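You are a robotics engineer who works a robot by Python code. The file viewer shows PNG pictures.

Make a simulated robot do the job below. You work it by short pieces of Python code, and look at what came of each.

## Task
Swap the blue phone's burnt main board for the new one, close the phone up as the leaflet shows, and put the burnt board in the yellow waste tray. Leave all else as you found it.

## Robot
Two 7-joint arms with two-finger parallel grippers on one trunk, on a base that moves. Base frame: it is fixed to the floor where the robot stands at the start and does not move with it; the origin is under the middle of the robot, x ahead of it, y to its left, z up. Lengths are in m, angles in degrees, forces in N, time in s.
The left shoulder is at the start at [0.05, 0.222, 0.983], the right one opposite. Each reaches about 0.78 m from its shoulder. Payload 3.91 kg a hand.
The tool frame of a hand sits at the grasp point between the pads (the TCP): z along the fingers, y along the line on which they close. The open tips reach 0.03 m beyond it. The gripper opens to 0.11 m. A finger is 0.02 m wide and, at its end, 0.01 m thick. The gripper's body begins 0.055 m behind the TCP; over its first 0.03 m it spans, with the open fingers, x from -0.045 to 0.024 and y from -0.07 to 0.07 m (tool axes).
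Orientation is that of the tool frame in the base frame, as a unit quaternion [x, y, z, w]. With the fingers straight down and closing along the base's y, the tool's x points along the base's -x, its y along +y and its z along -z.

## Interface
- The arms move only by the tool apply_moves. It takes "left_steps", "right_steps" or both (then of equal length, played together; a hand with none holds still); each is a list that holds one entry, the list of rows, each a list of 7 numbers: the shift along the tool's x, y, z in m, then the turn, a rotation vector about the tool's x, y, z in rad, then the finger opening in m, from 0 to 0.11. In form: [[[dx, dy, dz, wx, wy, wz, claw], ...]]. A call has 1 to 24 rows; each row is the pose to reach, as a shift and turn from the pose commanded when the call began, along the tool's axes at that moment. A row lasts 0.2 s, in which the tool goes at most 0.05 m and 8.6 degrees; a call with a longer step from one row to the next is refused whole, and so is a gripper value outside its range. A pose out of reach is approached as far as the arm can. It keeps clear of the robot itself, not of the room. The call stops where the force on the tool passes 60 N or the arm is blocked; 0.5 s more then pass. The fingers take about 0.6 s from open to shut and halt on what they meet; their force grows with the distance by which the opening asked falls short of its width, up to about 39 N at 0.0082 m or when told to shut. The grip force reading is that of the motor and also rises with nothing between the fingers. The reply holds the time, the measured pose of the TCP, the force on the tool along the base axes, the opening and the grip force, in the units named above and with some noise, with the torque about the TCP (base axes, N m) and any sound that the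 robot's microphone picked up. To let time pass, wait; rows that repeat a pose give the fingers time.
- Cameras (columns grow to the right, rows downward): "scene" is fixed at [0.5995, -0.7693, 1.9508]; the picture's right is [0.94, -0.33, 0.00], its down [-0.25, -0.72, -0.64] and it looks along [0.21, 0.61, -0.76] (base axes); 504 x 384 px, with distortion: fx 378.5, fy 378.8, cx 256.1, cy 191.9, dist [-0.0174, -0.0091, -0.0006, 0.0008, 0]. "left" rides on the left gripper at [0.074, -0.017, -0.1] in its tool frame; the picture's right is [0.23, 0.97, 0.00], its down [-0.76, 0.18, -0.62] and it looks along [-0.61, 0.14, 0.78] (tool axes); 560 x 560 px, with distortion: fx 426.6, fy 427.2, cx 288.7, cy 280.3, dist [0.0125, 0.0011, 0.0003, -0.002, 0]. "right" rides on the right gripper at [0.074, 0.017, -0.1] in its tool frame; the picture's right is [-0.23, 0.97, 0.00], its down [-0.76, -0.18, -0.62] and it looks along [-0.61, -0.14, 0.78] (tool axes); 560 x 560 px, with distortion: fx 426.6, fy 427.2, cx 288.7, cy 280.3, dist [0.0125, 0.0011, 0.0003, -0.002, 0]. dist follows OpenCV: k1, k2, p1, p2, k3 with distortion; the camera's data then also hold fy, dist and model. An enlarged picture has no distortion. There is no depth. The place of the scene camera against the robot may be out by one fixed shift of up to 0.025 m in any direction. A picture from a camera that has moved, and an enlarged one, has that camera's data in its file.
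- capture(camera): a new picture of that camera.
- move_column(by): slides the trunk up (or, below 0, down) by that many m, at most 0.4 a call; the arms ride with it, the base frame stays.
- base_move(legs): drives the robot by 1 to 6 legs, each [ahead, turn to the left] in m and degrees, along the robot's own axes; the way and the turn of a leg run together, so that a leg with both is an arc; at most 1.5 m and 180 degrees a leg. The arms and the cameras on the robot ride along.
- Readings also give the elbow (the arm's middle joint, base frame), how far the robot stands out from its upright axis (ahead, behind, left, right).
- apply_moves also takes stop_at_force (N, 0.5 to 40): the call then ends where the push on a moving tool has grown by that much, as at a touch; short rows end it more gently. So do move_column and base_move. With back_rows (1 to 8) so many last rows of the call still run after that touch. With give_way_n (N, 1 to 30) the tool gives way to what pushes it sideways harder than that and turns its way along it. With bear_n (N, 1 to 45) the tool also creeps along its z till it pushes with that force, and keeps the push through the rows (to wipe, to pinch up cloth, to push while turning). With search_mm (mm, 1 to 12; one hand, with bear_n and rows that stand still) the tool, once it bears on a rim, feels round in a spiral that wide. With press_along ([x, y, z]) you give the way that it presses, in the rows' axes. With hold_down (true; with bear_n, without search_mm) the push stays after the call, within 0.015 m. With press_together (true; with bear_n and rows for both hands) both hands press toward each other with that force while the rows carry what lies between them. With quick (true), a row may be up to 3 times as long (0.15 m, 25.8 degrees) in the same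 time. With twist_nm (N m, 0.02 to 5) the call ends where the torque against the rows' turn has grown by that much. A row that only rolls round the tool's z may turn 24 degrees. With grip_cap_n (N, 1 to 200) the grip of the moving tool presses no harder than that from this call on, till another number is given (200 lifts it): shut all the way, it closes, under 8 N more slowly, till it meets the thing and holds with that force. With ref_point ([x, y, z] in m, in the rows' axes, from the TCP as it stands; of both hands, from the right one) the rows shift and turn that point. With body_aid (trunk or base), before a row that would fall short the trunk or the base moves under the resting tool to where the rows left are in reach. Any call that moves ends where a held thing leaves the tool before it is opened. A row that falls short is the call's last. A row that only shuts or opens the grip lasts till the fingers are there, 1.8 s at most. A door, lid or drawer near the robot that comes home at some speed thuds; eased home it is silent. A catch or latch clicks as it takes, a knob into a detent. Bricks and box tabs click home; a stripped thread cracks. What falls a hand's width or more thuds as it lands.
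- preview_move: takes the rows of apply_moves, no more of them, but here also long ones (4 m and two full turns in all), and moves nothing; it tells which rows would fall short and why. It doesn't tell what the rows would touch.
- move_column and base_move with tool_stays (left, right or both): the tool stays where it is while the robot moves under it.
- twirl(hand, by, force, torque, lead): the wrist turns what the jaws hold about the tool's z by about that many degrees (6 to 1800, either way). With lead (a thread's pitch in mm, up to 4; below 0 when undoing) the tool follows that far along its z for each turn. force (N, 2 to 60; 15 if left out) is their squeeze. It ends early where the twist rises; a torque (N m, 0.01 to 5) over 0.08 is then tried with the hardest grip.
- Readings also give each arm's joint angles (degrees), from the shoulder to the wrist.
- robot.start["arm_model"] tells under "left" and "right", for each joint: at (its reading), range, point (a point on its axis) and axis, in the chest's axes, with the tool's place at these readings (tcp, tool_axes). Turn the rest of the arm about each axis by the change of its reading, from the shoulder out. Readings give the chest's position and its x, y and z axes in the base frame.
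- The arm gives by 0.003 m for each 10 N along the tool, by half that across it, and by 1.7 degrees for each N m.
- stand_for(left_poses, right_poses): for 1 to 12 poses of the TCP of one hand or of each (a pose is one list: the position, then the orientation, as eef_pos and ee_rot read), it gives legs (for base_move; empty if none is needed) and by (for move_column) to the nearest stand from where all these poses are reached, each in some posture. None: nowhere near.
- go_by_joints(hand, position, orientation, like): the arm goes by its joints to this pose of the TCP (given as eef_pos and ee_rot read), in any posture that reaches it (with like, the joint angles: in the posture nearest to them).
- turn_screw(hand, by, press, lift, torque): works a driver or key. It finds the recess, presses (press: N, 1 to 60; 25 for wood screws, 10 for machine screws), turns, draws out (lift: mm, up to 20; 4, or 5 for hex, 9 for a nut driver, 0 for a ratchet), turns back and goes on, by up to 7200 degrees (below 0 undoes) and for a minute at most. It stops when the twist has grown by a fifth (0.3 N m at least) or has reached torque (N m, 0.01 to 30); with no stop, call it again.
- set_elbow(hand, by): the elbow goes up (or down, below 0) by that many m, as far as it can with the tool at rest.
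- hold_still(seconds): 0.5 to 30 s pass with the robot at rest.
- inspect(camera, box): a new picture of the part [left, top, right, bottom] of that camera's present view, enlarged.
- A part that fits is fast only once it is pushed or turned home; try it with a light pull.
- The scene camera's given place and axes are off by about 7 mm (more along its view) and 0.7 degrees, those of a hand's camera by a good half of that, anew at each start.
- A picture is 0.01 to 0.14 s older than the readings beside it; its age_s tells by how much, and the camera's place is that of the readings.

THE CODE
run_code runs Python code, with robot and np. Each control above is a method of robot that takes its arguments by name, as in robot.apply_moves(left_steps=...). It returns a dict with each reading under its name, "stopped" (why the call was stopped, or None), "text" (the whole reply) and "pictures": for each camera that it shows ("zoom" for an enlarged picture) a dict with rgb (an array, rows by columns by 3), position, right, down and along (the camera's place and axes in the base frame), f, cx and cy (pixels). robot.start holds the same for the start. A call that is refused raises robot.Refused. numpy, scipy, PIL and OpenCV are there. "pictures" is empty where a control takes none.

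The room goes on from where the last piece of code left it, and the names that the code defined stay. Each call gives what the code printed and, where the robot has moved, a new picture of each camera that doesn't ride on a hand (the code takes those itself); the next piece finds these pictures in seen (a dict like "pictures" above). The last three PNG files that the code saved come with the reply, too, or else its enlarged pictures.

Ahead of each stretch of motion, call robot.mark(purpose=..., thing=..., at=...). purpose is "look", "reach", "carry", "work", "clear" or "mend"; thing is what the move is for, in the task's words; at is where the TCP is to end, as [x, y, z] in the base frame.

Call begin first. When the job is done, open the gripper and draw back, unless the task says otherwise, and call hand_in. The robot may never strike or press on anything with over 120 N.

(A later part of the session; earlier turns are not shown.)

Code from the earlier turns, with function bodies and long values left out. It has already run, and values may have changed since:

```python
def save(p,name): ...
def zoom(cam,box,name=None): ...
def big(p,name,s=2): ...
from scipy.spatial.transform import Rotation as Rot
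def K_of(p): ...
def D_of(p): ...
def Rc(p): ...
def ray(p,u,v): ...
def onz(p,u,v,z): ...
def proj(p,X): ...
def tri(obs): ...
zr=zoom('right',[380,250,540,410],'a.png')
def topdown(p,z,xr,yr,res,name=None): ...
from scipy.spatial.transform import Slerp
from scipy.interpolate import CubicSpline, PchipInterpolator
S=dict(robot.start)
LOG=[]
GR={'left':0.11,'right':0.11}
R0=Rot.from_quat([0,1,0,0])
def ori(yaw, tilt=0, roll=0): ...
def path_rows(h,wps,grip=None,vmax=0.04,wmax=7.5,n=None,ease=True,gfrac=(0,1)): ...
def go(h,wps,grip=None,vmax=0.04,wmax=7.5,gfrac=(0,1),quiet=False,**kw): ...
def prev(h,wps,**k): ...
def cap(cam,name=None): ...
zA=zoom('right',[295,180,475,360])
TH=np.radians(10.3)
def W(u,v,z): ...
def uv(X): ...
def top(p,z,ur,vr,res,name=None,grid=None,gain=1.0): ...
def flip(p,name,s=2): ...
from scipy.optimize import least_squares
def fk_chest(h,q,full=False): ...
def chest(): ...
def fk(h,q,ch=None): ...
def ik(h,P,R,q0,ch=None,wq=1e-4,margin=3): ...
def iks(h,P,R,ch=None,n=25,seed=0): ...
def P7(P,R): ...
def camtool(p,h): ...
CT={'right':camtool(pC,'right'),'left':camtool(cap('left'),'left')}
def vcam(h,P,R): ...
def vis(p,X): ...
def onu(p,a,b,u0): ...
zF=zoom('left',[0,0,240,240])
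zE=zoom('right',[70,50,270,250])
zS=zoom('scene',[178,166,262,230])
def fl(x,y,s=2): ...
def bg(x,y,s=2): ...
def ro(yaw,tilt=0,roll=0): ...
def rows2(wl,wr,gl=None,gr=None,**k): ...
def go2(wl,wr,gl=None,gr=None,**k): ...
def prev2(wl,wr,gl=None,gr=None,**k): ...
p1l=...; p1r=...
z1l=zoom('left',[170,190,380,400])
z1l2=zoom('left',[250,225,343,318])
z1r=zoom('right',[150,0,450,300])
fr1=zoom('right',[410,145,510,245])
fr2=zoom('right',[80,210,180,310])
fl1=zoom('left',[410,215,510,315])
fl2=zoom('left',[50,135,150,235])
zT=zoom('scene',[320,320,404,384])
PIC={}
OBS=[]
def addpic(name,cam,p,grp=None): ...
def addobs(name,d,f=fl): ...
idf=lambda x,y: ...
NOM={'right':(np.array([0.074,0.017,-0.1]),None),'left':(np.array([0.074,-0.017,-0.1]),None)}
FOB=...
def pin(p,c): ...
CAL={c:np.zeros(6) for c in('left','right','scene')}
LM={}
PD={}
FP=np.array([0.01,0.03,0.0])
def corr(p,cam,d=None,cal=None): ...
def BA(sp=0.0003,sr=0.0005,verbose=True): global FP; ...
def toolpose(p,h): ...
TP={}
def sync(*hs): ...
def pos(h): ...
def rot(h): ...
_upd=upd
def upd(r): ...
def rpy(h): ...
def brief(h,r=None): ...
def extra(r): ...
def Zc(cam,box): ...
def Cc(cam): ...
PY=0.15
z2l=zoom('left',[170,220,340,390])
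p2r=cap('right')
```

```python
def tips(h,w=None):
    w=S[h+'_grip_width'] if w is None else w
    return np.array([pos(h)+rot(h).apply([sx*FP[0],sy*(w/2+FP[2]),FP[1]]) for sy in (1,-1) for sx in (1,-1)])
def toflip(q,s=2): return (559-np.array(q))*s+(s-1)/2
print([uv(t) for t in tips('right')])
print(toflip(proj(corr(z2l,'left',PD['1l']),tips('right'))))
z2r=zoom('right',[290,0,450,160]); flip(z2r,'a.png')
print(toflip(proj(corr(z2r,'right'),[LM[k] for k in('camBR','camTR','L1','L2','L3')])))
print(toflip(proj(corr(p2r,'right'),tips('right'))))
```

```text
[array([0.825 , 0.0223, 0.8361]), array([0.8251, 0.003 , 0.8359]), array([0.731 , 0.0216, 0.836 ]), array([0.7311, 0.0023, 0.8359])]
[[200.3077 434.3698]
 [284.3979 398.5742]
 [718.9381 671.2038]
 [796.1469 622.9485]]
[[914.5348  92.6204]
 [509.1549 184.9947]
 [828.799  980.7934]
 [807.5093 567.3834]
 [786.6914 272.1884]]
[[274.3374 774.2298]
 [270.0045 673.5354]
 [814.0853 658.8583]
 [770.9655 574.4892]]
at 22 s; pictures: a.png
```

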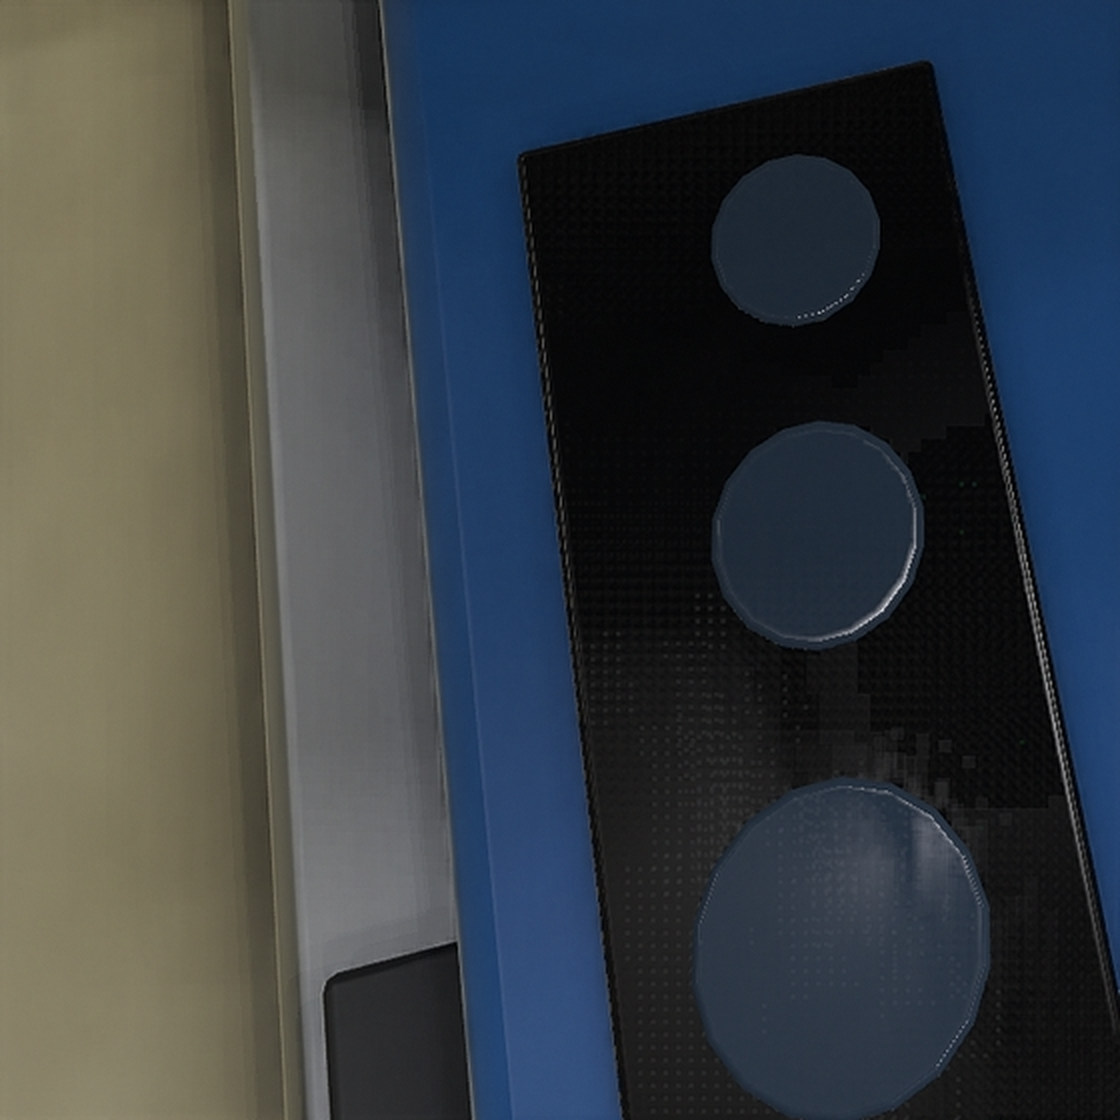

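```python
addpic('z2r','right',z2r,'2r'); addobs('z2r',dict(camBR=(932,61),camTR=(518,155),L1=(842,951),L2=(818,535),L3=(796,240)))
addpic('z2l','left',z2l,'1l'); addobs('z2l',dict(camBL=(81,617),camBR=(287,521),camTR=(194,477),L1=(79,567),L2=(160,538),L3=(222,515)))
XOB=[('z2l','z2r',(1,1),0.092)+fl(200,438),('z2l','z2r',(-1,1),0.092)+fl(285,404),('z2l','z2r',(1,-1),0.092)+fl(714,677)]
def BA(sp=0.0003,sr=0.0005,verbose=True):
    global FP
    cams=['left','right','scene']; lms=sorted({o[1] for o in OBS}); gs=sorted({PIC[n][2] for n in PIC}-{'scene'})
    x0=np.concatenate([CAL[c] for c in cams]+[FP]+[LM[l] if l in LM else tri([(corr(PIC[o[0]][1],PIC[o[0]][0]),o[2],o[3]) for o in OBS if o[1]==l])[0] for l in lms]+[PD.get(g,np.zeros(6)) for g in gs])
    def un(x):
        cal={c:x[6*i:6*i+6] for i,c in enumerate(cams)}; fp=x[18:21]; k=21
        L={l:x[k+3*i:k+3*i+3] for i,l in enumerate(lms)}; k+=3*len(lms)
        return cal,fp,L,{g:x[k+6*i:k+6*i+6] for i,g in enumerate(gs)}
    def res(x,det=False):
        cal,fp,L,D=un(x); out=[]; P={n:corr(p,c,D.get(g),cal[c]) for n,(c,p,g) in PIC.items()}
        for n,l,u,v in OBS:
            p=P[n]; out.append((pin(p,Rc(p)@(L[l]-p['position']))-[u,v])/0.6)
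        for h,p,(sx,sy),w,u,v in FOB:
            t,A=NOM[h]; q=corr(dict(p,position=t,right=A[0],down=A[1],along=A[2]),h,None,cal[h])
            X=np.array([sx*fp[0],sy*(w/2+fp[2]),fp[1]]); out.append((pin(q,Rc(q)@(X-q['position']))-[u,v])/1.5)
        for n,m,(sx,sy),w,u,v in XOB:
            h,pm,g=PIC[m]; tp,tr=toolpose(corr(pm,h,D.get(g),np.zeros(6)),h); p=P[n]
            X=tp+tr.apply([sx*fp[0],sy*(w/2+fp[2]),fp[1]]); out.append((pin(p,Rc(p)@(X-p['position']))-[u,v])/1.0)
        if det: return out
        for c in cams: out.append(cal[c]/([0.003]*3+[0.005]*3 if c!='scene' else [0.012]*3+[0.01]*3))
        out.append((fp-[0.01,0.03,0])/[0.001,0.0007,0.0007])
        for g in gs: out.append(D[g]/([sp]*3+[sr]*3))
        return np.concatenate(out)
    s=least_squares(res,x0,x_scale=1e-3,loss='soft_l1',f_scale=2,max_nfev=25); cal,FP,L,D=un(s.x); CAL.update(cal); LM.update(L); PD.update(D)
    if verbose:
        print('cost',s.cost,'FP',FP)
        for c in cams: print(c,cal[c][:3]*1000,np.degrees(cal[c][3:]))
        for g in gs: print(g,(uv(D[g][:3])*1000).round(2),np.degrees(D[g][3:]).round(3))
        o=res(s.x,True)
        print([(a[0],a[1],b.round(1)) for a,b in zip(OBS,o) if np.abs(b).max()>2]); print(np.array(o[len(OBS):]).round(1).tolist())
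BA()
for l in ('camBL','camBR','camTL','boltL','boltR','corner'): print(l,uv(LM[l]))
print(z2r['age_s'],p2r['age_s'],z1r['age_s'])
```

```text
cost 108.76241541921556 FP [0.0097 0.0304 0.0011]
left [ 1.0597 -1.9892  6.0914] [0.031  0.1916 0.0483]
right [ 0.5179 -3.2503 -1.5716] [-0.2141 -0.03    0.1516]
scene [ -5.3069  -5.3711 -10.2317] [-0.2654  0.5323  0.2871]
1l [ 0.01 -0.31  0.64] [-0.026 -0.024 -0.007]
2r [ 0.29  0.34 -0.29] [ 0.007 -0.004 -0.001]
z1r [ 0.12  0.14 -0.  ] [ 0.006 -0.004  0.005]
zA [ 0.03  0.11 -0.08] [0.011 0.009 0.014]
zE [-0.03 -0.11  0.07] [-0.013 -0.002 -0.005]
zF [-0.62 -0.01 -0.24] [-0.006  0.044 -0.006]
zr [ 0.06 -0.1   0.05] [-0.004 -0.007 -0.007]
[('z1l2', 'camBR', array([-3.9,  1.5])), ('z2l', 'camBL', array([ 3.2, -4.8])), ('z2l', 'camBR', array([ 2.4, -3.8])), ('z2l', 'camTR', array([ 2.9, -4.1])), ('z2l', 'L1', array([ 4.5, -4.7])), ('z2l', 'L2', array([ 4.6, -4.3])), ('z2l', 'L3', array([ 4.4, -3.8]))]
[[-0.6, 0.2], [0.3, 1.4], [0.4, 0.7], [-0.9, -0.6], [0.1, -0.2], [-0.1, -1.3], [0.6, -0.1], [-0.6, 1.5], [2.8, -1.0], [3.2, -0.1], [0.4, -0.4]]
camBL [0.7934 0.0794 0.8395]
camBR [0.7934 0.0386 0.8394]
camTL [0.811  0.0796 0.8393]
boltL [0.7768 0.116  0.8265]
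boltR [ 0.7775 -0.091   0.8265]
corner [0.7053 0.1335 0.8188]
0.044 0.044 0.032
at 22 s; pictures: none, as the robot has not moved
```

```python
for p in (z1l,z1l2,z2l): print(p['position'],p['right'],p['along'],p['age_s'])
print(LOG[-2]['left_eef_pos'],LOG[-1]['left_eef_pos'],LOG[-2]['chest position'],LOG[-1]['chest position'],LOG[-2]['robot x, y, heading'],LOG[-1]['robot x, y, heading'])
addpic('z2l','left',z2l,'2l')
BA()
for l in ('camBL','camBR','camTL','boltL','boltR','corner'): print(l,uv(LM[l]))
```

```text
[0.5008 0.4091 1.0288] [ 0.6307  0.7723 -0.0764] [ 0.6327 -0.5687 -0.5256] 0.031
[0.5008 0.4091 1.0288] [ 0.6307  0.7723 -0.0764] [ 0.6327 -0.5687 -0.5256] 0.031
[0.502  0.4077 1.0286] [ 0.6301  0.7728 -0.076 ] [ 0.6334 -0.5682 -0.5253] 0.042
[0.5789, 0.3373, 0.9607] [0.5787, 0.3374, 0.961] [0.4426, -0.1514, 1.0816] [0.4424, -0.1503, 1.0806] [0.4441, -0.1513, 32.1] [0.4441, -0.1513, 32.1]
cost 37.46142048458089 FP [0.0097 0.0304 0.001 ]
left [ 1.0638 -2.2026  6.3056] [-0.0434  0.1904  0.0315]
right [ 0.2961 -3.1794 -1.2854] [-0.1874  0.0378  0.1668]
scene [ -5.1773  -5.4667 -10.3059] [-0.2529  0.5209  0.2515]
1l [-0.05 -0.36  0.83] [-0.028 -0.022 -0.016]
2l [0.15 0.1  0.18] [-0.004 -0.009  0.016]
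2r [ 0.31  0.34 -0.5 ] [ 0.01  -0.006 -0.002]
z1r [ 0.03  0.17 -0.09] [0.008 0.    0.004]
zA [ 0.02  0.07 -0.08] [0.01  0.008 0.01 ]
zE [-0.03 -0.07  0.06] [-0.011 -0.    -0.005]
zF [-0.75 -0.12 -0.31] [-0.015  0.052 -0.009]
zr [ 0.09 -0.09  0.09] [-0.002 -0.011 -0.007]
[]
[[-0.3, -0.2], [0.4, 1.0], [0.5, 0.5], [-0.9, -0.6], [0.0, -0.1], [-0.3, -1.3], [0.7, -0.2], [-0.5, 1.4], [0.7, -0.6], [1.1, 0.3], [-1.3, 0.4]]
camBL [0.7933 0.0795 0.8399]
camBR [0.7934 0.0388 0.8398]
camTL [0.8108 0.0797 0.8399]
boltL [0.7766 0.116  0.827 ]
boltR [ 0.7776 -0.0907  0.8266]
corner [0.7051 0.1335 0.8193]
at 22 s; pictures: none, as the robot has not moved
```

```python
for p,xy in ((z1l,(442,475)),(z2l,(287,521))):
    u_,v_=fl(*xy); print((u_-p['cx'])/p['f'],(v_-p['cy'])/p['f'])
def fixp(p,h,st):
    _,R=toolpose(p,h); Rq=Rot.from_quat(st[h+'_ee_rot']); R=Rot.concatenate([R,Rq]).mean(weights=[0.5,0.5])
    t,A=NOM[h]; B=A@R.as_matrix().T
    q=dict(p); q.update(position=np.array(st[h+'_eef_pos'])+R.apply(t),right=B[0],down=B[1],along=B[2]); return q
byt={l['time_s']:l for l in LOG}; byt[0]=robot.start
RAW=dict(PIC)
for n,t in dict(zF=17.2,z1l=20.6,z1l2=20.6,z1r=20.6,zr=0,zA=1.9,zE=17.2,z2r=22.3,z2l=22.3).items():
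    c,p,g=RAW[n]; q=fixp(p,c,byt[t]); print(n,((q['position']-p['position'])*1000).round(2),np.degrees((toolpose(p,c)[1].inv()*Rot.from_quat(byt[t][c+'_ee_rot'])).as_rotvec()).round(2)); PIC[n]=(c,q,g)
BA(sp=0.0002)
for l in ('camBL','camBR','camTL','boltL','boltR','corner'): print(l,uv(LM[l]))
```

```text
0.01953639476688032 0.07107735534287468
0.01794343376918704 0.0710986355884025
zF [-0.84  0.56 -1.01] [-0.09  0.4  -0.07]
z1l [ 0.28 -0.75  0.17] [0.02 0.03 0.09]
z1l2 [ 0.28 -0.75  0.17] [0.02 0.03 0.09]
z1r [ 0.33  1.2  -1.36] [-0.01  0.05 -0.06]
zr [-0.13  0.69 -0.84] [-0.04  0.13  0.06]
zA [ 1.01  1.34 -2.27] [-0.1   0.1   0.05]
zE [ 0.93  0.53 -1.42] [-0.03 -0.05  0.02]
z2r [ 0.51  0.64 -0.73] [ 0.01 -0.07  0.34]
z2l [-1.34  0.49  0.69] [-0.09  0.1  -0.12]
cost 34.17769359289366 FP [0.0097 0.0291 0.0009]
left [ 1.2958 -1.7349  5.3403] [-0.1655  0.123  -0.0745]
right [ 0.375  -3.2292 -2.2335] [-0.5037  0.0103  0.1849]
scene [ -5.0643 -10.3492 -12.88  ] [-0.407   0.5222  0.1909]
1l [0.16 0.19 0.05] [ 0.007 -0.013  0.029]
2l [ 0.15  0.13 -0.04] [ 0.013 -0.002  0.028]
2r [-0.15  0.14 -0.13] [0.007 0.006 0.002]
z1r [-0.23 -0.28  0.1 ] [-0.027  0.012  0.001]
zA [-0.   -0.04  0.04] [-0.014 -0.009 -0.006]
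zE [-0.01  0.05 -0.05] [ 0.019  0.004 -0.002]
zF [ 0.1  -0.25  0.06] [-0.028 -0.026 -0.024]
zr [-0.04  0.01 -0.04] [-0.002  0.01   0.002]
[]
[[0.2, -0.2], [0.7, 0.9], [0.3, 0.4], [-0.6, -1.1], [-0.1, 0.9], [-0.8, -0.5], [0.7, -0.9], [-0.4, 0.5], [0.1, -0.8], [0.5, -0.1], [0.3, 0.3]]
camBL [0.7933 0.0797 0.8407]
camBR [0.7934 0.0391 0.8408]
camTL [0.8108 0.0799 0.8407]
boltL [0.7765 0.1162 0.8278]
boltR [ 0.7777 -0.0905  0.8278]
corner [0.7051 0.1337 0.8202]
at 22 s; pictures: none, as the robot has not moved
```

```python
def fixp(p,h,st,wq=0.5):
    _,R=toolpose(p,h); Rq=Rot.from_quat(st[h+'_ee_rot']); R=Rot.concatenate([R,Rq]).mean(weights=[1-wq+1e-9,wq+1e-9])
    t,A=NOM[h]; B=A@R.as_matrix().T
    q=dict(p); q.update(position=np.array(st[h+'_eef_pos'])+R.apply(t),right=B[0],down=B[1],along=B[2]); return q
TT=dict(zF=17.2,z1l=20.6,z1l2=20.6,z1r=20.6,zr=0,zA=1.9,zE=17.2,z2r=22.3,z2l=22.3)
for wq in (0,1,0.5):
    for n,t in TT.items():
        c,p,g=RAW[n]; PIC[n]=(c,fixp(p,c,byt[t],wq),g)
    print('wq',wq); BA(sp=0.00015,sr=0.0007)
```

```text
wq 0
cost 32.217407042527135 FP [0.0097 0.0297 0.001 ]
left [ 1.0261 -1.8394  5.6819] [-0.082   0.2126 -0.0246]
right [ 0.4501 -3.3989 -1.924 ] [-0.4478 -0.0117  0.1662]
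scene [ -4.8724  -8.4941 -12.2842] [-0.3457  0.5133  0.2243]
1l [0.05 0.03 0.07] [-0.01  -0.034  0.018]
2l [0.09 0.07 0.  ] [ 0.018 -0.013  0.078]
2r [-0.01  0.12 -0.1 ] [ 0.025  0.001 -0.001]
z1r [-0.1  -0.13  0.05] [-0.056  0.019  0.006]
zA [ 0.   -0.01  0.  ] [-0.    -0.002  0.001]
zE [-0.01  0.01 -0.  ] [ 0.005  0.005 -0.006]
zF [-0.01 -0.11 -0.  ] [-0.058 -0.005 -0.041]
zr [-0.02  0.   -0.02] [-0.002  0.015  0.003]
[]
[[0.1, -0.0], [0.6, 1.1], [0.3, 0.4], [-0.7, -1.2], [-0.1, 0.5], [-0.7, -0.8], [0.8, -0.7], [-0.5, 0.9], [0.4, -0.8], [0.8, -0.1], [-0.2, 0.5]]
wq 1
cost 39.45789666414997 FP [0.0097 0.0289 0.0009]
left [ 1.5581 -1.8128  5.297 ] [-0.2578  0.0315 -0.1054]
right [ 0.2737 -3.3287 -2.2712] [-0.6018  0.0436  0.2065]
scene [ -5.3826 -12.2706 -13.3453] [-0.4729  0.5423  0.1429]
1l [ 0.09  0.14 -0.01] [ 0.033 -0.012  0.099]
2l [ 0.05  0.04 -0.03] [0.02  0.002 0.028]
2r [-0.12  0.07 -0.05] [0.009 0.018 0.012]
z1r [-0.09 -0.15  0.06] [-0.062  0.014 -0.001]
zA [-0.   -0.02  0.03] [-0.029 -0.019 -0.01 ]
zE [-0.01  0.03 -0.03] [ 0.042  0.01  -0.005]
zF [ 0.09 -0.1   0.05] [-0.034 -0.098 -0.04 ]
zr [-0.02 -0.   -0.02] [-0.006  0.017 -0.001]
[]
[[0.3, -0.2], [0.7, 0.8], [0.2, 0.5], [-0.5, -1.2], [0.0, 1.0], [-0.8, -0.5], [0.5, -0.9], [-0.3, 0.4], [-0.3, -0.8], [-0.0, -0.2], [1.0, 0.3]]
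wq 0.5
cost 33.15506861590646 FP [0.0097 0.0293 0.0009]
left [ 1.2963 -1.8389  5.491 ] [-0.1743  0.1214 -0.0698]
right [ 0.363  -3.3691 -2.0932] [-0.5263  0.0153  0.1859]
scene [ -5.126  -10.4234 -12.8441] [-0.4113  0.5276  0.1836]
1l [0.08 0.09 0.02] [ 0.013 -0.022  0.053]
2l [ 0.07  0.05 -0.01] [ 0.021 -0.005  0.05 ]
2r [-0.08  0.09 -0.07] [0.016 0.011 0.005]
z1r [-0.1  -0.15  0.05] [-0.061  0.018  0.002]
zA [ 0.   -0.01  0.01] [-0.015 -0.011 -0.005]
zE [-0.01  0.02 -0.02] [ 0.023  0.008 -0.006]
zF [ 0.05 -0.11  0.03] [-0.047 -0.045 -0.042]
zr [-0.02 -0.   -0.02] [-0.005  0.016  0.001]
[]
[[0.2, -0.1], [0.7, 0.9], [0.3, 0.4], [-0.6, -1.2], [-0.0, 0.8], [-0.7, -0.6], [0.7, -0.9], [-0.4, 0.6], [0.0, -0.8], [0.4, -0.2], [0.4, 0.4]]
at 22 s; pictures: none, as the robot has not moved
```

```python
WQ=0.3
for n,t in TT.items():
    c,p,g=RAW[n]; PIC[n]=(c,fixp(p,c,byt[t],WQ),g)
BA(sp=0.00015,sr=0.0007,verbose=False)
def sync(*hs):
    for h in hs or ('left','right'): TP[h]=toolpose(fixp(robot.capture(camera=h)['pictures'][h],h,S,WQ),h)
def nomp(p,cam): return p if cam=='scene' else fixp(p,cam,S,WQ)
def Zc(cam,box):
    p=nomp(zoom(cam,box),cam); q=corr(p,cam); q['nom']=p; q['cam']=cam; return q
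def Cc(cam):
    p=nomp(cap(cam),cam); q=corr(p,cam); q['nom']=p; q['cam']=cam; return q
def Zat(cam,X,size=94):
    c=proj(Cc(cam),X); Wd,Hd=(504,384) if cam=='scene' else (560,560); sx=size; sy=size*Hd/Wd
    l=int(np.clip(c[0]-sx/2,0,Wd-sx)); t=int(np.clip(c[1]-sy/2,0,Hd-sy))
    return Zc(cam,[l,t,int(l+sx),int(t+sy)])
sync(); brief('right')
robot.mark(purpose='work',thing='pull the back cover off',at=list(W(0.7775,0.0127,0.88)))
go('right',[(W(0.7775,0.0129,0.8648),ro(-90+PY))],grip=0.084)
go('right',[(pos('right'),None)],grip=0.0,grip_cap_n=22)
COVER_GRASP=(pos('right'),rot('right'))
z3l=Zat('left',W(0.765,0.02,0.84),170); flip(z3l,'a.png')
```

```text
right t 22.3 uvz [0.7784 0.0126 0.8655] ytr [-89.68  -0.37   0.04] F [0.8, 0.6, 0.9] w 0.092 ff 0.1 J [111.5, -9.8, -124.1, 74.6, -56.0, 62.4, 1.1] stop None
right t 22.8 uvz [0.7783 0.0139 0.8659] ytr [-89.79   0.05  -0.21] F [0.3, 0.3, 0.2] w 0.084 ff 0.0 J [111.2, -10.1, -124.0, 73.9, -55.7, 63.1, 0.8] stop None
right t 23.7 uvz [0.7768 0.0145 0.863 ] ytr [-89.72   0.32   0.2 ] F [0.5, -0.4, 0.0] w 0.078 ff 23.2 J [111.3, -10.4, -124.2, 73.9, -55.9, 63.1, 1.1] stop None
  > left_mean force: [0.04, 0.13, -0.07]
  > right_mean force: [-0.08, 0.01, -0.14]
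at 24 s; pictures: scene, a.png
```

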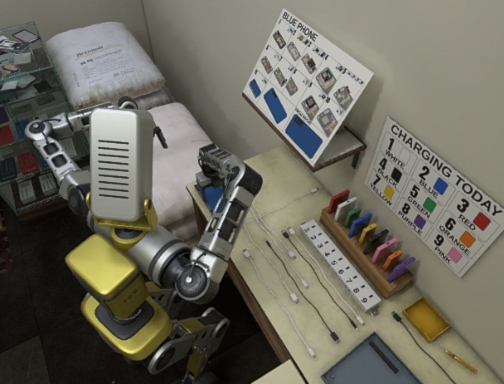

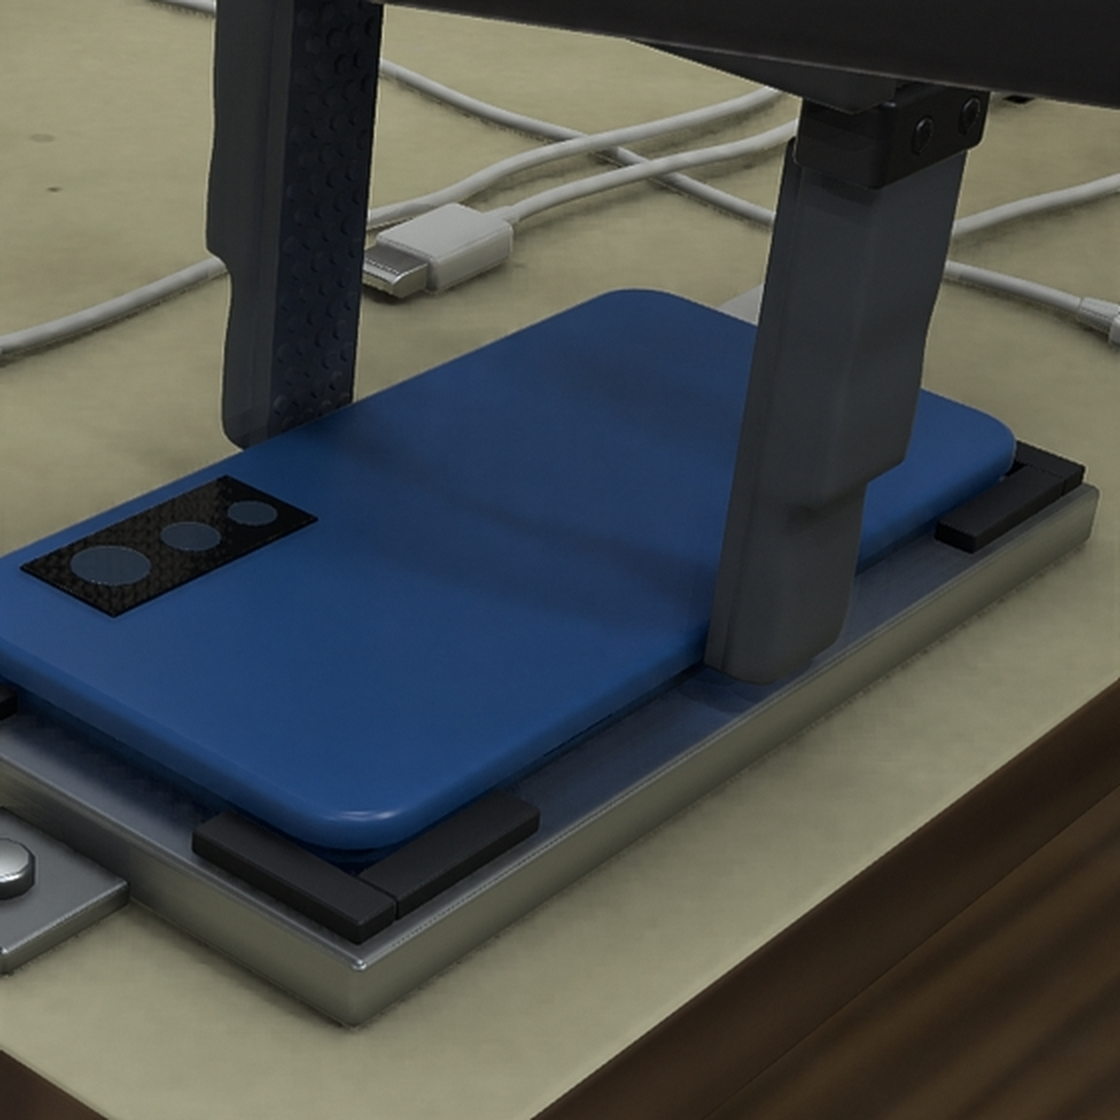

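```python
CMD={h:(pos(h),rot(h)) for h in ('left','right')}
def cpos(h): return CMD[h][0].copy()
def crot(h): return CMD[h][1]
def path_rows(h,wps,grip=None,vmax=0.04,wmax=7.5,n=None,ease=True,gfrac=(0,1),settle=0):
    p0,r0=CMD[h]
    Ps=[p0]+[np.array(w[0],float) for w in wps]
    Rs=[r0]
    for w in wps: Rs.append(w[1] if len(w)>1 and w[1] is not None else Rs[-1])
    seg=[max(np.linalg.norm(Ps[i+1]-Ps[i])/(wps[i][2] if len(wps[i])>2 else vmax),np.degrees((Rs[i].inv()*Rs[i+1]).magnitude())/wmax,1e-3) for i in range(len(wps))]
    t=np.r_[0,np.cumsum(seg)]
    f=PchipInterpolator(t,np.array(Ps)); sl=Slerp(t,Rot.concatenate(Rs))
    g0=GR[h]; g1=g0 if grip is None else grip
    N=n or max(1,int(np.ceil(t[-1]-1e-6)))
    while True:
        w=np.ones(N)
        if ease and N>=4: w[0]=0.6; w[-1]=0.45; w[-2]=0.85
        s=np.cumsum(w)/w.sum()
        tt=np.clip(s*t[-1],0,t[-1]); PP=f(tt); RR=sl(tt)
        dp=np.linalg.norm(np.diff(np.vstack([p0,PP]),axis=0),axis=1).max()
        Rl=Rot.concatenate([r0,RR]); dr=np.degrees((Rl[:-1].inv()*Rl[1:]).magnitude()).max()
        if n or (dp<=0.049 and dr<=8.45): break
        N+=1
    rows=[]
    for i in range(N):
        a=np.clip((s[i]-gfrac[0])/(gfrac[1]-gfrac[0]),0,1)
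        rows.append([float(x) for x in np.r_[r0.inv().apply(PP[i]-p0),(r0.inv()*RR[i]).as_rotvec(),g0+(g1-g0)*a]])
    return rows+[rows[-1]]*settle
def commit(h,row,r):
    if r['stopped'] or (h+' hand out of reach') in r['text'] or 'fell short' in r['text']: CMD[h]=(pos(h),rot(h)); print('  CMD reset',h)
    else:
        p0,r0=CMD[h]; CMD[h]=(p0+r0.apply(row[:3]),r0*Rot.from_rotvec(row[3:6]))
    GR[h]=row[6]
def brief(h,r=None):
    print(h,'t',S['time_s'],'uvz',uv(pos(h)),'err',(uv(pos(h)-cpos(h))*1000).round(1),'ytr',rpy(h),'F',uv(S[h+'_force']).round(1),'w',S[h+'_grip_width'],'ff',S[h+'_finger_force'],'J',np.round(S[h+'_joint angles']).astype(int),'stop',S.get('stopped'))
def go(h,wps,grip=None,vmax=0.04,wmax=7.5,gfrac=(0,1),settle=0,ease=True,quiet=False,**kw):
    rows=path_rows(h,wps,grip,vmax,wmax,gfrac=gfrac,settle=settle,ease=ease)
    assert len(rows)<=24,len(rows)
    r=upd(robot.apply_moves(**{h+'_steps':[rows]},**kw)); commit(h,rows[-1],r)
    if not quiet: brief(h); extra(r)
    return r
def grip(h,w,**kw): return go(h,[(cpos(h),None)],grip=w,**kw)
def rows2(wl,wr,gl=None,gr=None,settle=0,**k):
    a=path_rows('left',wl,gl,**k); b=path_rows('right',wr,gr,**k); N=max(len(a),len(b))
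    if len(a)<N: a=path_rows('left',wl,gl,n=N,**k)
    if len(b)<N: b=path_rows('right',wr,gr,n=N,**k)
    return a+[a[-1]]*settle,b+[b[-1]]*settle
def go2(wl,wr,gl=None,gr=None,**k):
    a,b=rows2(wl,wr,gl,gr,**k)
    r=upd(robot.apply_moves(left_steps=[a],right_steps=[b])); commit('left',a[-1],r); commit('right',b[-1],r)
    brief('left'); brief('right'); extra(r); return r
COVER_GRASP=(pos('right'),rot('right'))
go('right',[(cpos('right')+[0,0,0.010],None)],vmax=0.002,ease=False,stop_at_force=22)
z3l=Zat('left',W(0.765,0.02,0.84),170); flip(z3l,'a.png')
```

```text
right t 25.1 uvz [0.7764 0.0144 0.876 ] err [-0.4 -0.1  3. ] ytr [-89.78   0.29   0.19] F [-0.1  0.1 -1.5] w 0.078 ff 22.7 J [ 112  -10 -123   74  -55   64    1] stop None
at 25 s; pictures: scene, a.png
```

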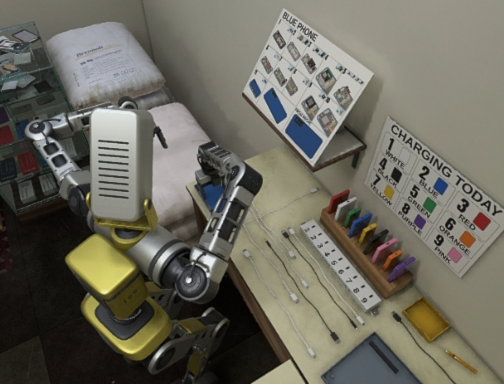

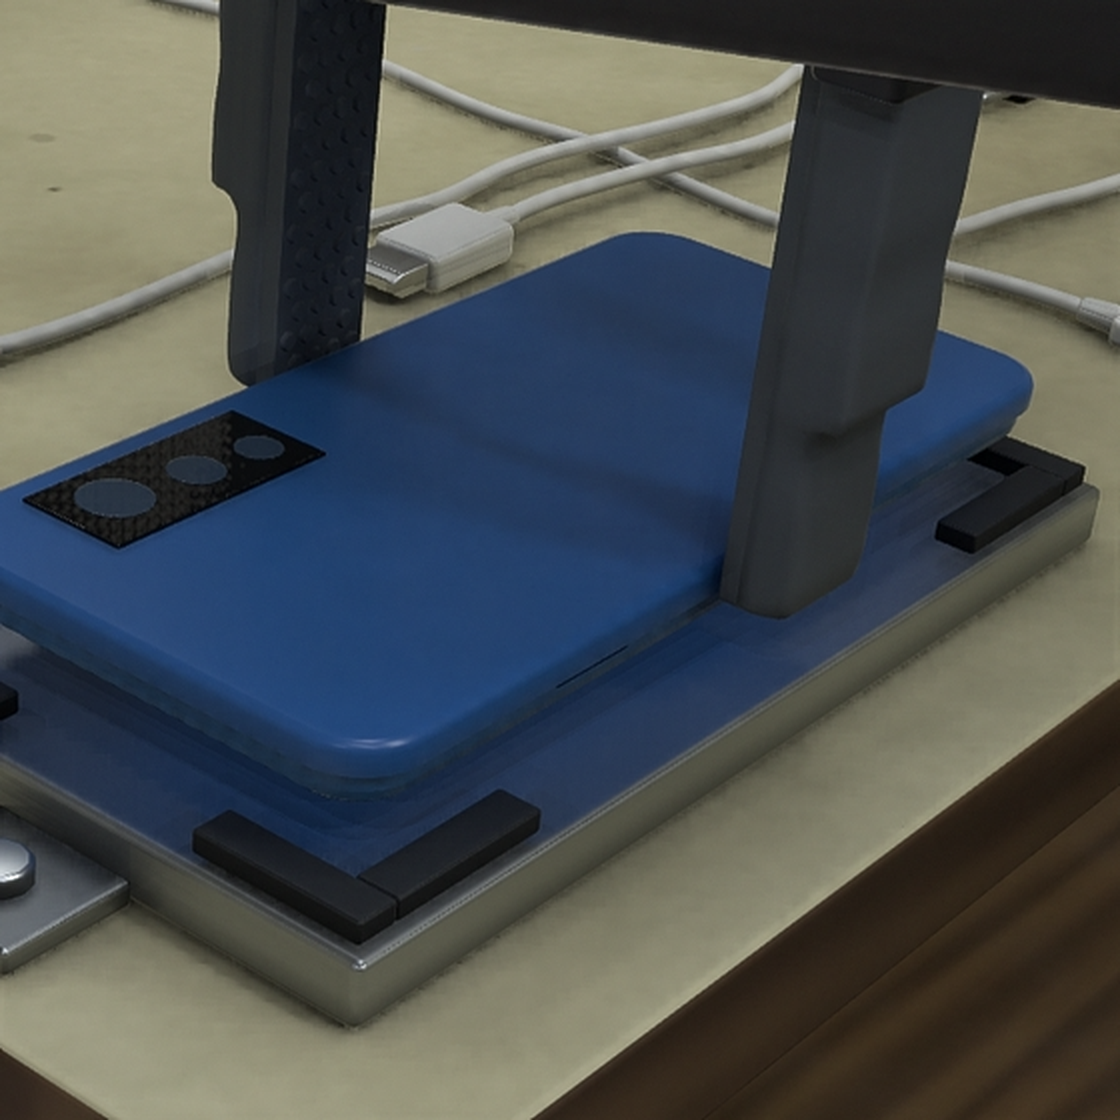

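```python
def gam(p,g=0.6): 
    q=dict(p); q['rgb']=np.clip(255*(p['rgb']/255.)**g,0,255).astype(np.uint8); return q
za=Zat('left',W(0.745,0.075,0.842),94); flip(gam(za),'a.png')
zb_=Zat('left',W(0.742,-0.02,0.842),94); flip(gam(zb_),'b.png')
print(LOG[-1]['text'])
big(gam(Zat('scene',W(0.777,-0.02,0.84),84)),'c.png')
```

```text
time_s: 25.1
left_eef_pos: [0.5787, 0.3374, 0.9609]
left_ee_rot: [0.428, 0.887, -0.076, 0.157]
left_force: [0.2, 0.1, 0.5]
left_moment: [0.02, 0.01, 0.0]
left_grip_width: 0.11
left_finger_force: 0.1
left_joint angles: [-32.1, 101.6, 36.8, 109.0, 117.7, -80.1, -59.7]
left_elbow: [0.2529, 0.3336, 1.1326]
right_eef_pos: [0.7613, 0.153, 0.876]
right_ee_rot: [0.64, 0.769, 0.0, 0.003]
right_force: [-0.1, 0.1, -1.5]
right_moment: [0.0, 0.01, 0.03]
right_grip_width: 0.078
right_finger_force: 22.7
right_joint angles: [112.4, -10.1, -123.3, 74.0, -55.3, 64.3, 1.0]
right_elbow: [0.7993, -0.1099, 1.1818]
right joints allow a turn about the tool's z of: [130.0, -180.0]
trunk travel left (down, up): [-0.324, 0.158]
robot x, y, heading: [0.444, -0.1513, 32.1]
stands out: [0.499, 0.293, 0.576, 0.293]
chest position: [0.4424, -0.1502, 1.0806]
chest axes: [[0.8451, 0.5346, -0.0001], [-0.5346, 0.8451, 0.0], [0.0001, 0.0001, 1.0]]
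at 25 s; pictures: a.png, b.png, c.png
```

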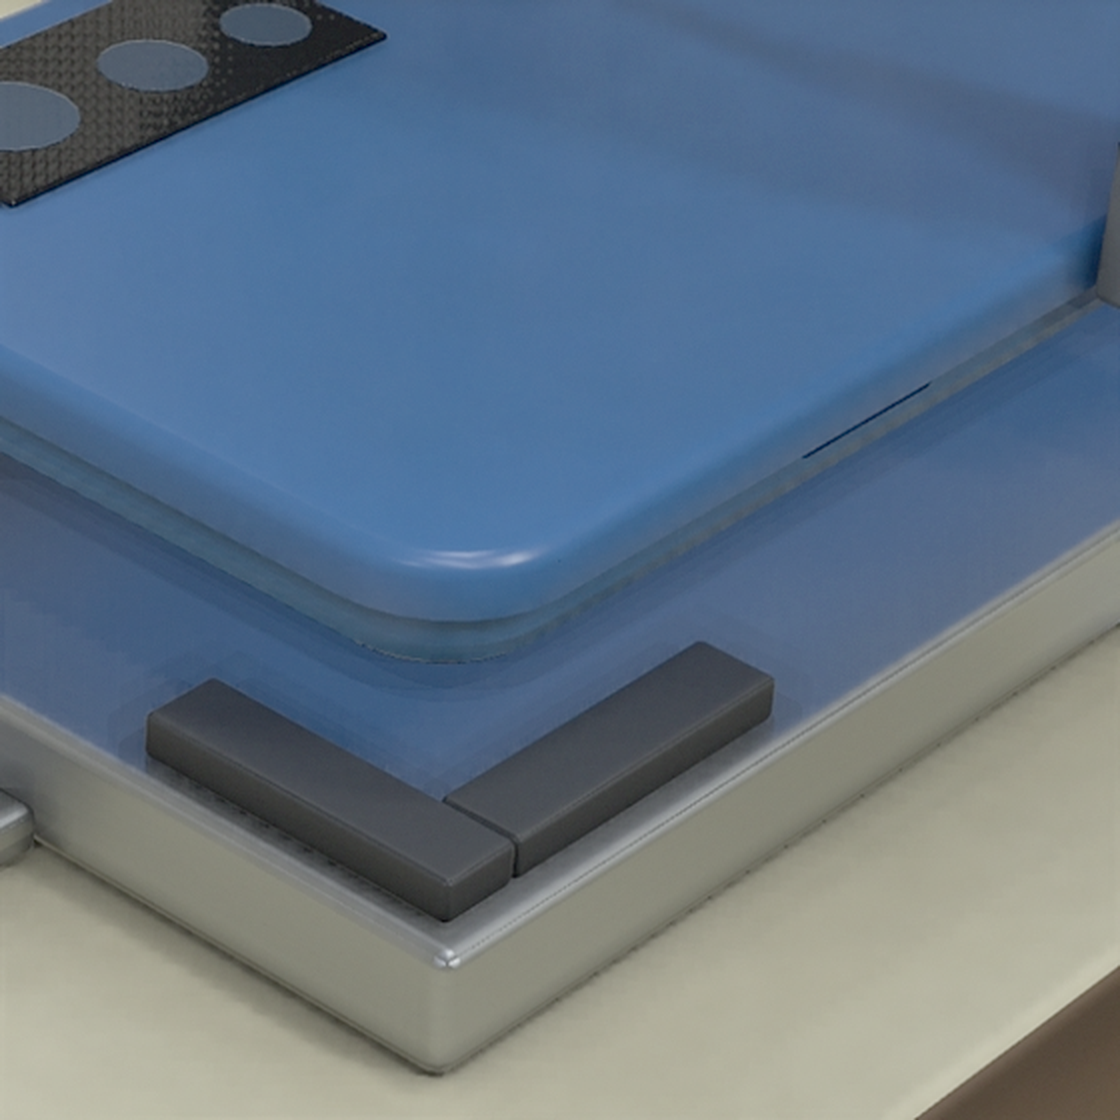

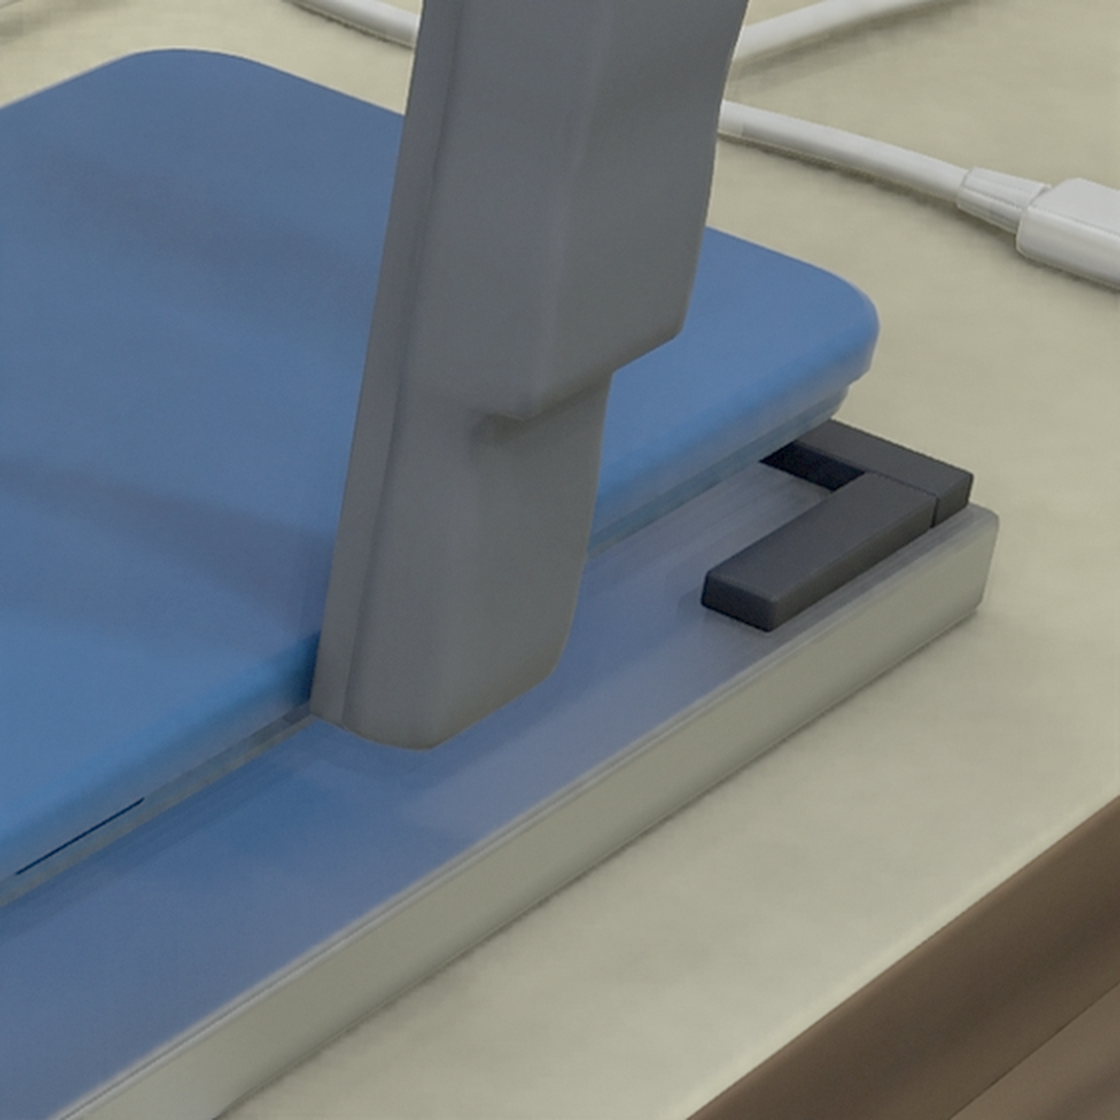

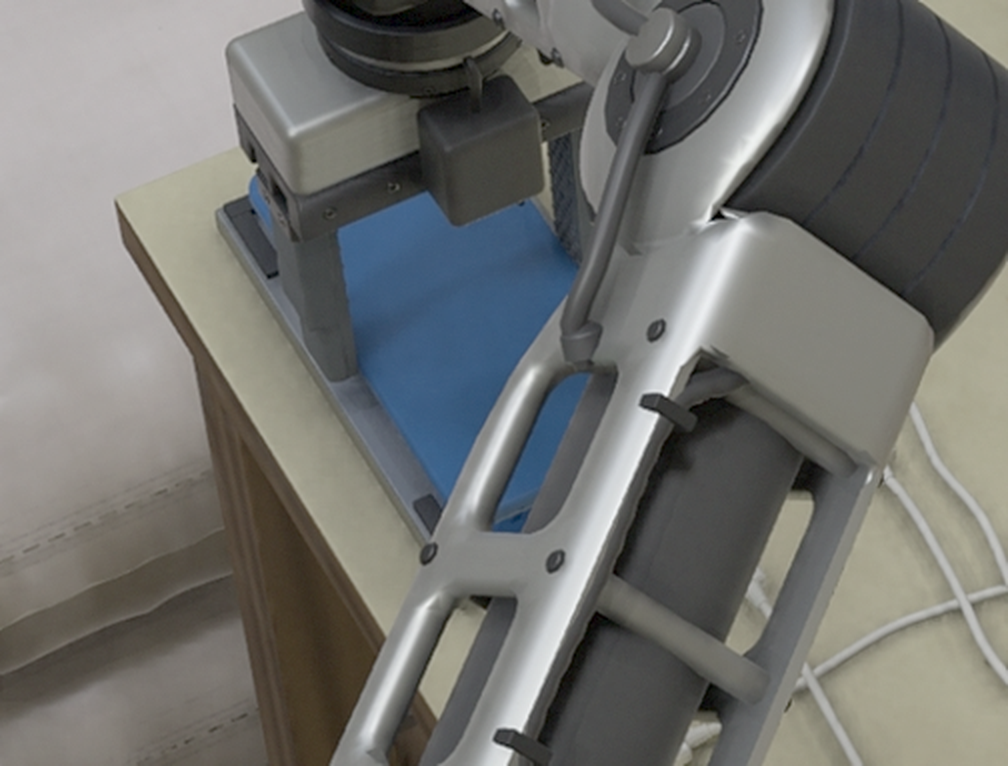

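```python
CMD['right']=(cpos('right')+[0,0,0.0015],crot('right'))
robot.mark(purpose='mend',thing='set the blue phone back in its jig',at=list(COVER_GRASP[0]))
go('right',[(cpos('right')-[0,0,0.0145],None)],vmax=0.002,ease=False,stop_at_force=8)
za=Zat('left',W(0.765,0.02,0.84),170); flip(gam(za),'a.png')
```

```text
CMD reset right
right t 27.1 uvz [0.7766 0.0132 0.8671] err [0. 0. 0.] ytr [-89.78   0.28  -0.41] F [ 0.   0.8 -0.5] w 0.078 ff 22.4 J [ 111  -10 -124   74  -56   64    1] stop stopped in row 7 (right hand): the force on the tool changed by as much as was asked; the commanded pose now lies on the row's line, as far along as the tool got
  > stopped in row 7 (right hand): the force on the tool changed by as much as was asked; the commanded pose now lies on the row's line, as far along as the tool got
at 27 s; pictures: scene, a.png
```

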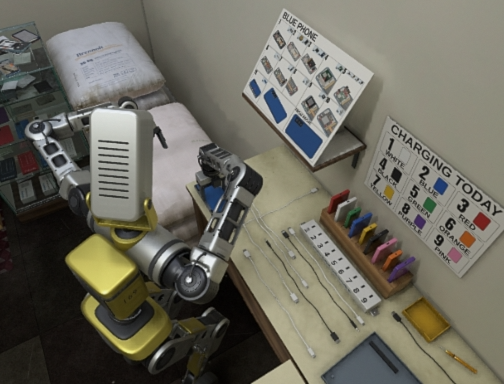

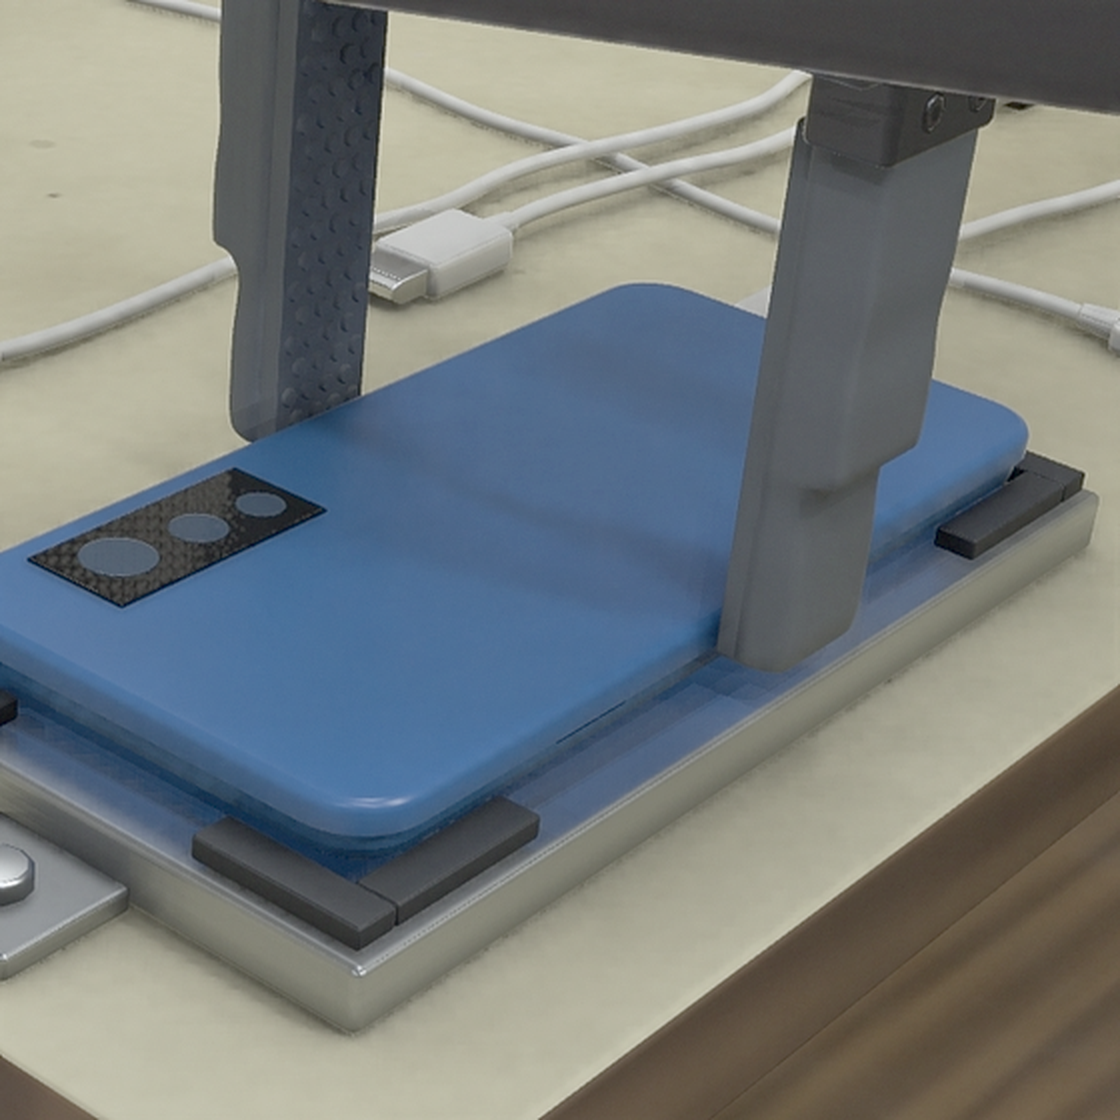

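```python
raw=robot.capture(camera='right')['pictures']['right']; print('cam-derived',uv(toolpose(raw,'right')[0]),'eef',uv(S['right_eef_pos']), 'fk',uv(fk('right',S['right_joint angles'])[0]))
for l in LOG[-6:]:
    ch=(np.array(l['chest position']),np.array(l['chest axes']).T)
    print(l['time_s'],uv(l['right_eef_pos']),uv(fk('right',l['right_joint angles'],ch)[0]),l['chest position'],l['left_eef_pos'],l['right_joint angles'])
p4r=Cc('right'); flip(gam(p4r,0.8),'a.png')
z4r=Zc('right',[90,0,290,200]); flip(gam(z4r),'b.png')
z4r2=Zc('right',[290,0,490,200]); flip(gam(z4r2),'c.png')
```

```text
cam-derived [0.7754 0.0141 0.8682] eef [0.7766 0.0132 0.8671] fk [0.7765 0.0145 0.8676]
20.6 [0.7664 0.0372 0.9691] [0.7664 0.0358 0.9687] [0.4426, -0.1514, 1.0816] [0.5789, 0.3373, 0.9607] [121.7, -13.1, -119.2, 66.5, -45.2, 74.2, -3.1]
22.3 [0.7784 0.0126 0.8655] [0.7787 0.0136 0.8651] [0.4424, -0.1503, 1.0806] [0.5787, 0.3374, 0.961] [111.5, -9.8, -124.1, 74.6, -56.0, 62.4, 1.1]
22.8 [0.7783 0.0139 0.8659] [0.7781 0.0143 0.8647] [0.4423, -0.1502, 1.0806] [0.5786, 0.3374, 0.9608] [111.2, -10.1, -124.0, 73.9, -55.7, 63.1, 0.8]
23.7 [0.7768 0.0145 0.863 ] [0.7781 0.0142 0.8641] [0.4424, -0.1503, 1.0806] [0.5787, 0.3373, 0.9609] [111.3, -10.4, -124.2, 73.9, -55.9, 63.1, 1.1]
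25.1 [0.7764 0.0144 0.876 ] [0.7774 0.0147 0.8751] [0.4424, -0.1502, 1.0806] [0.5787, 0.3374, 0.9609] [112.4, -10.1, -123.3, 74.0, -55.3, 64.3, 1.0]
27.1 [0.7766 0.0132 0.8671] [0.7765 0.0145 0.8676] [0.4424, -0.1503, 1.0806] [0.5786, 0.3373, 0.9608] [111.3, -10.1, -123.5, 73.8, -55.6, 63.8, 0.9]
at 27 s; pictures: a.png, b.png, c.png
```

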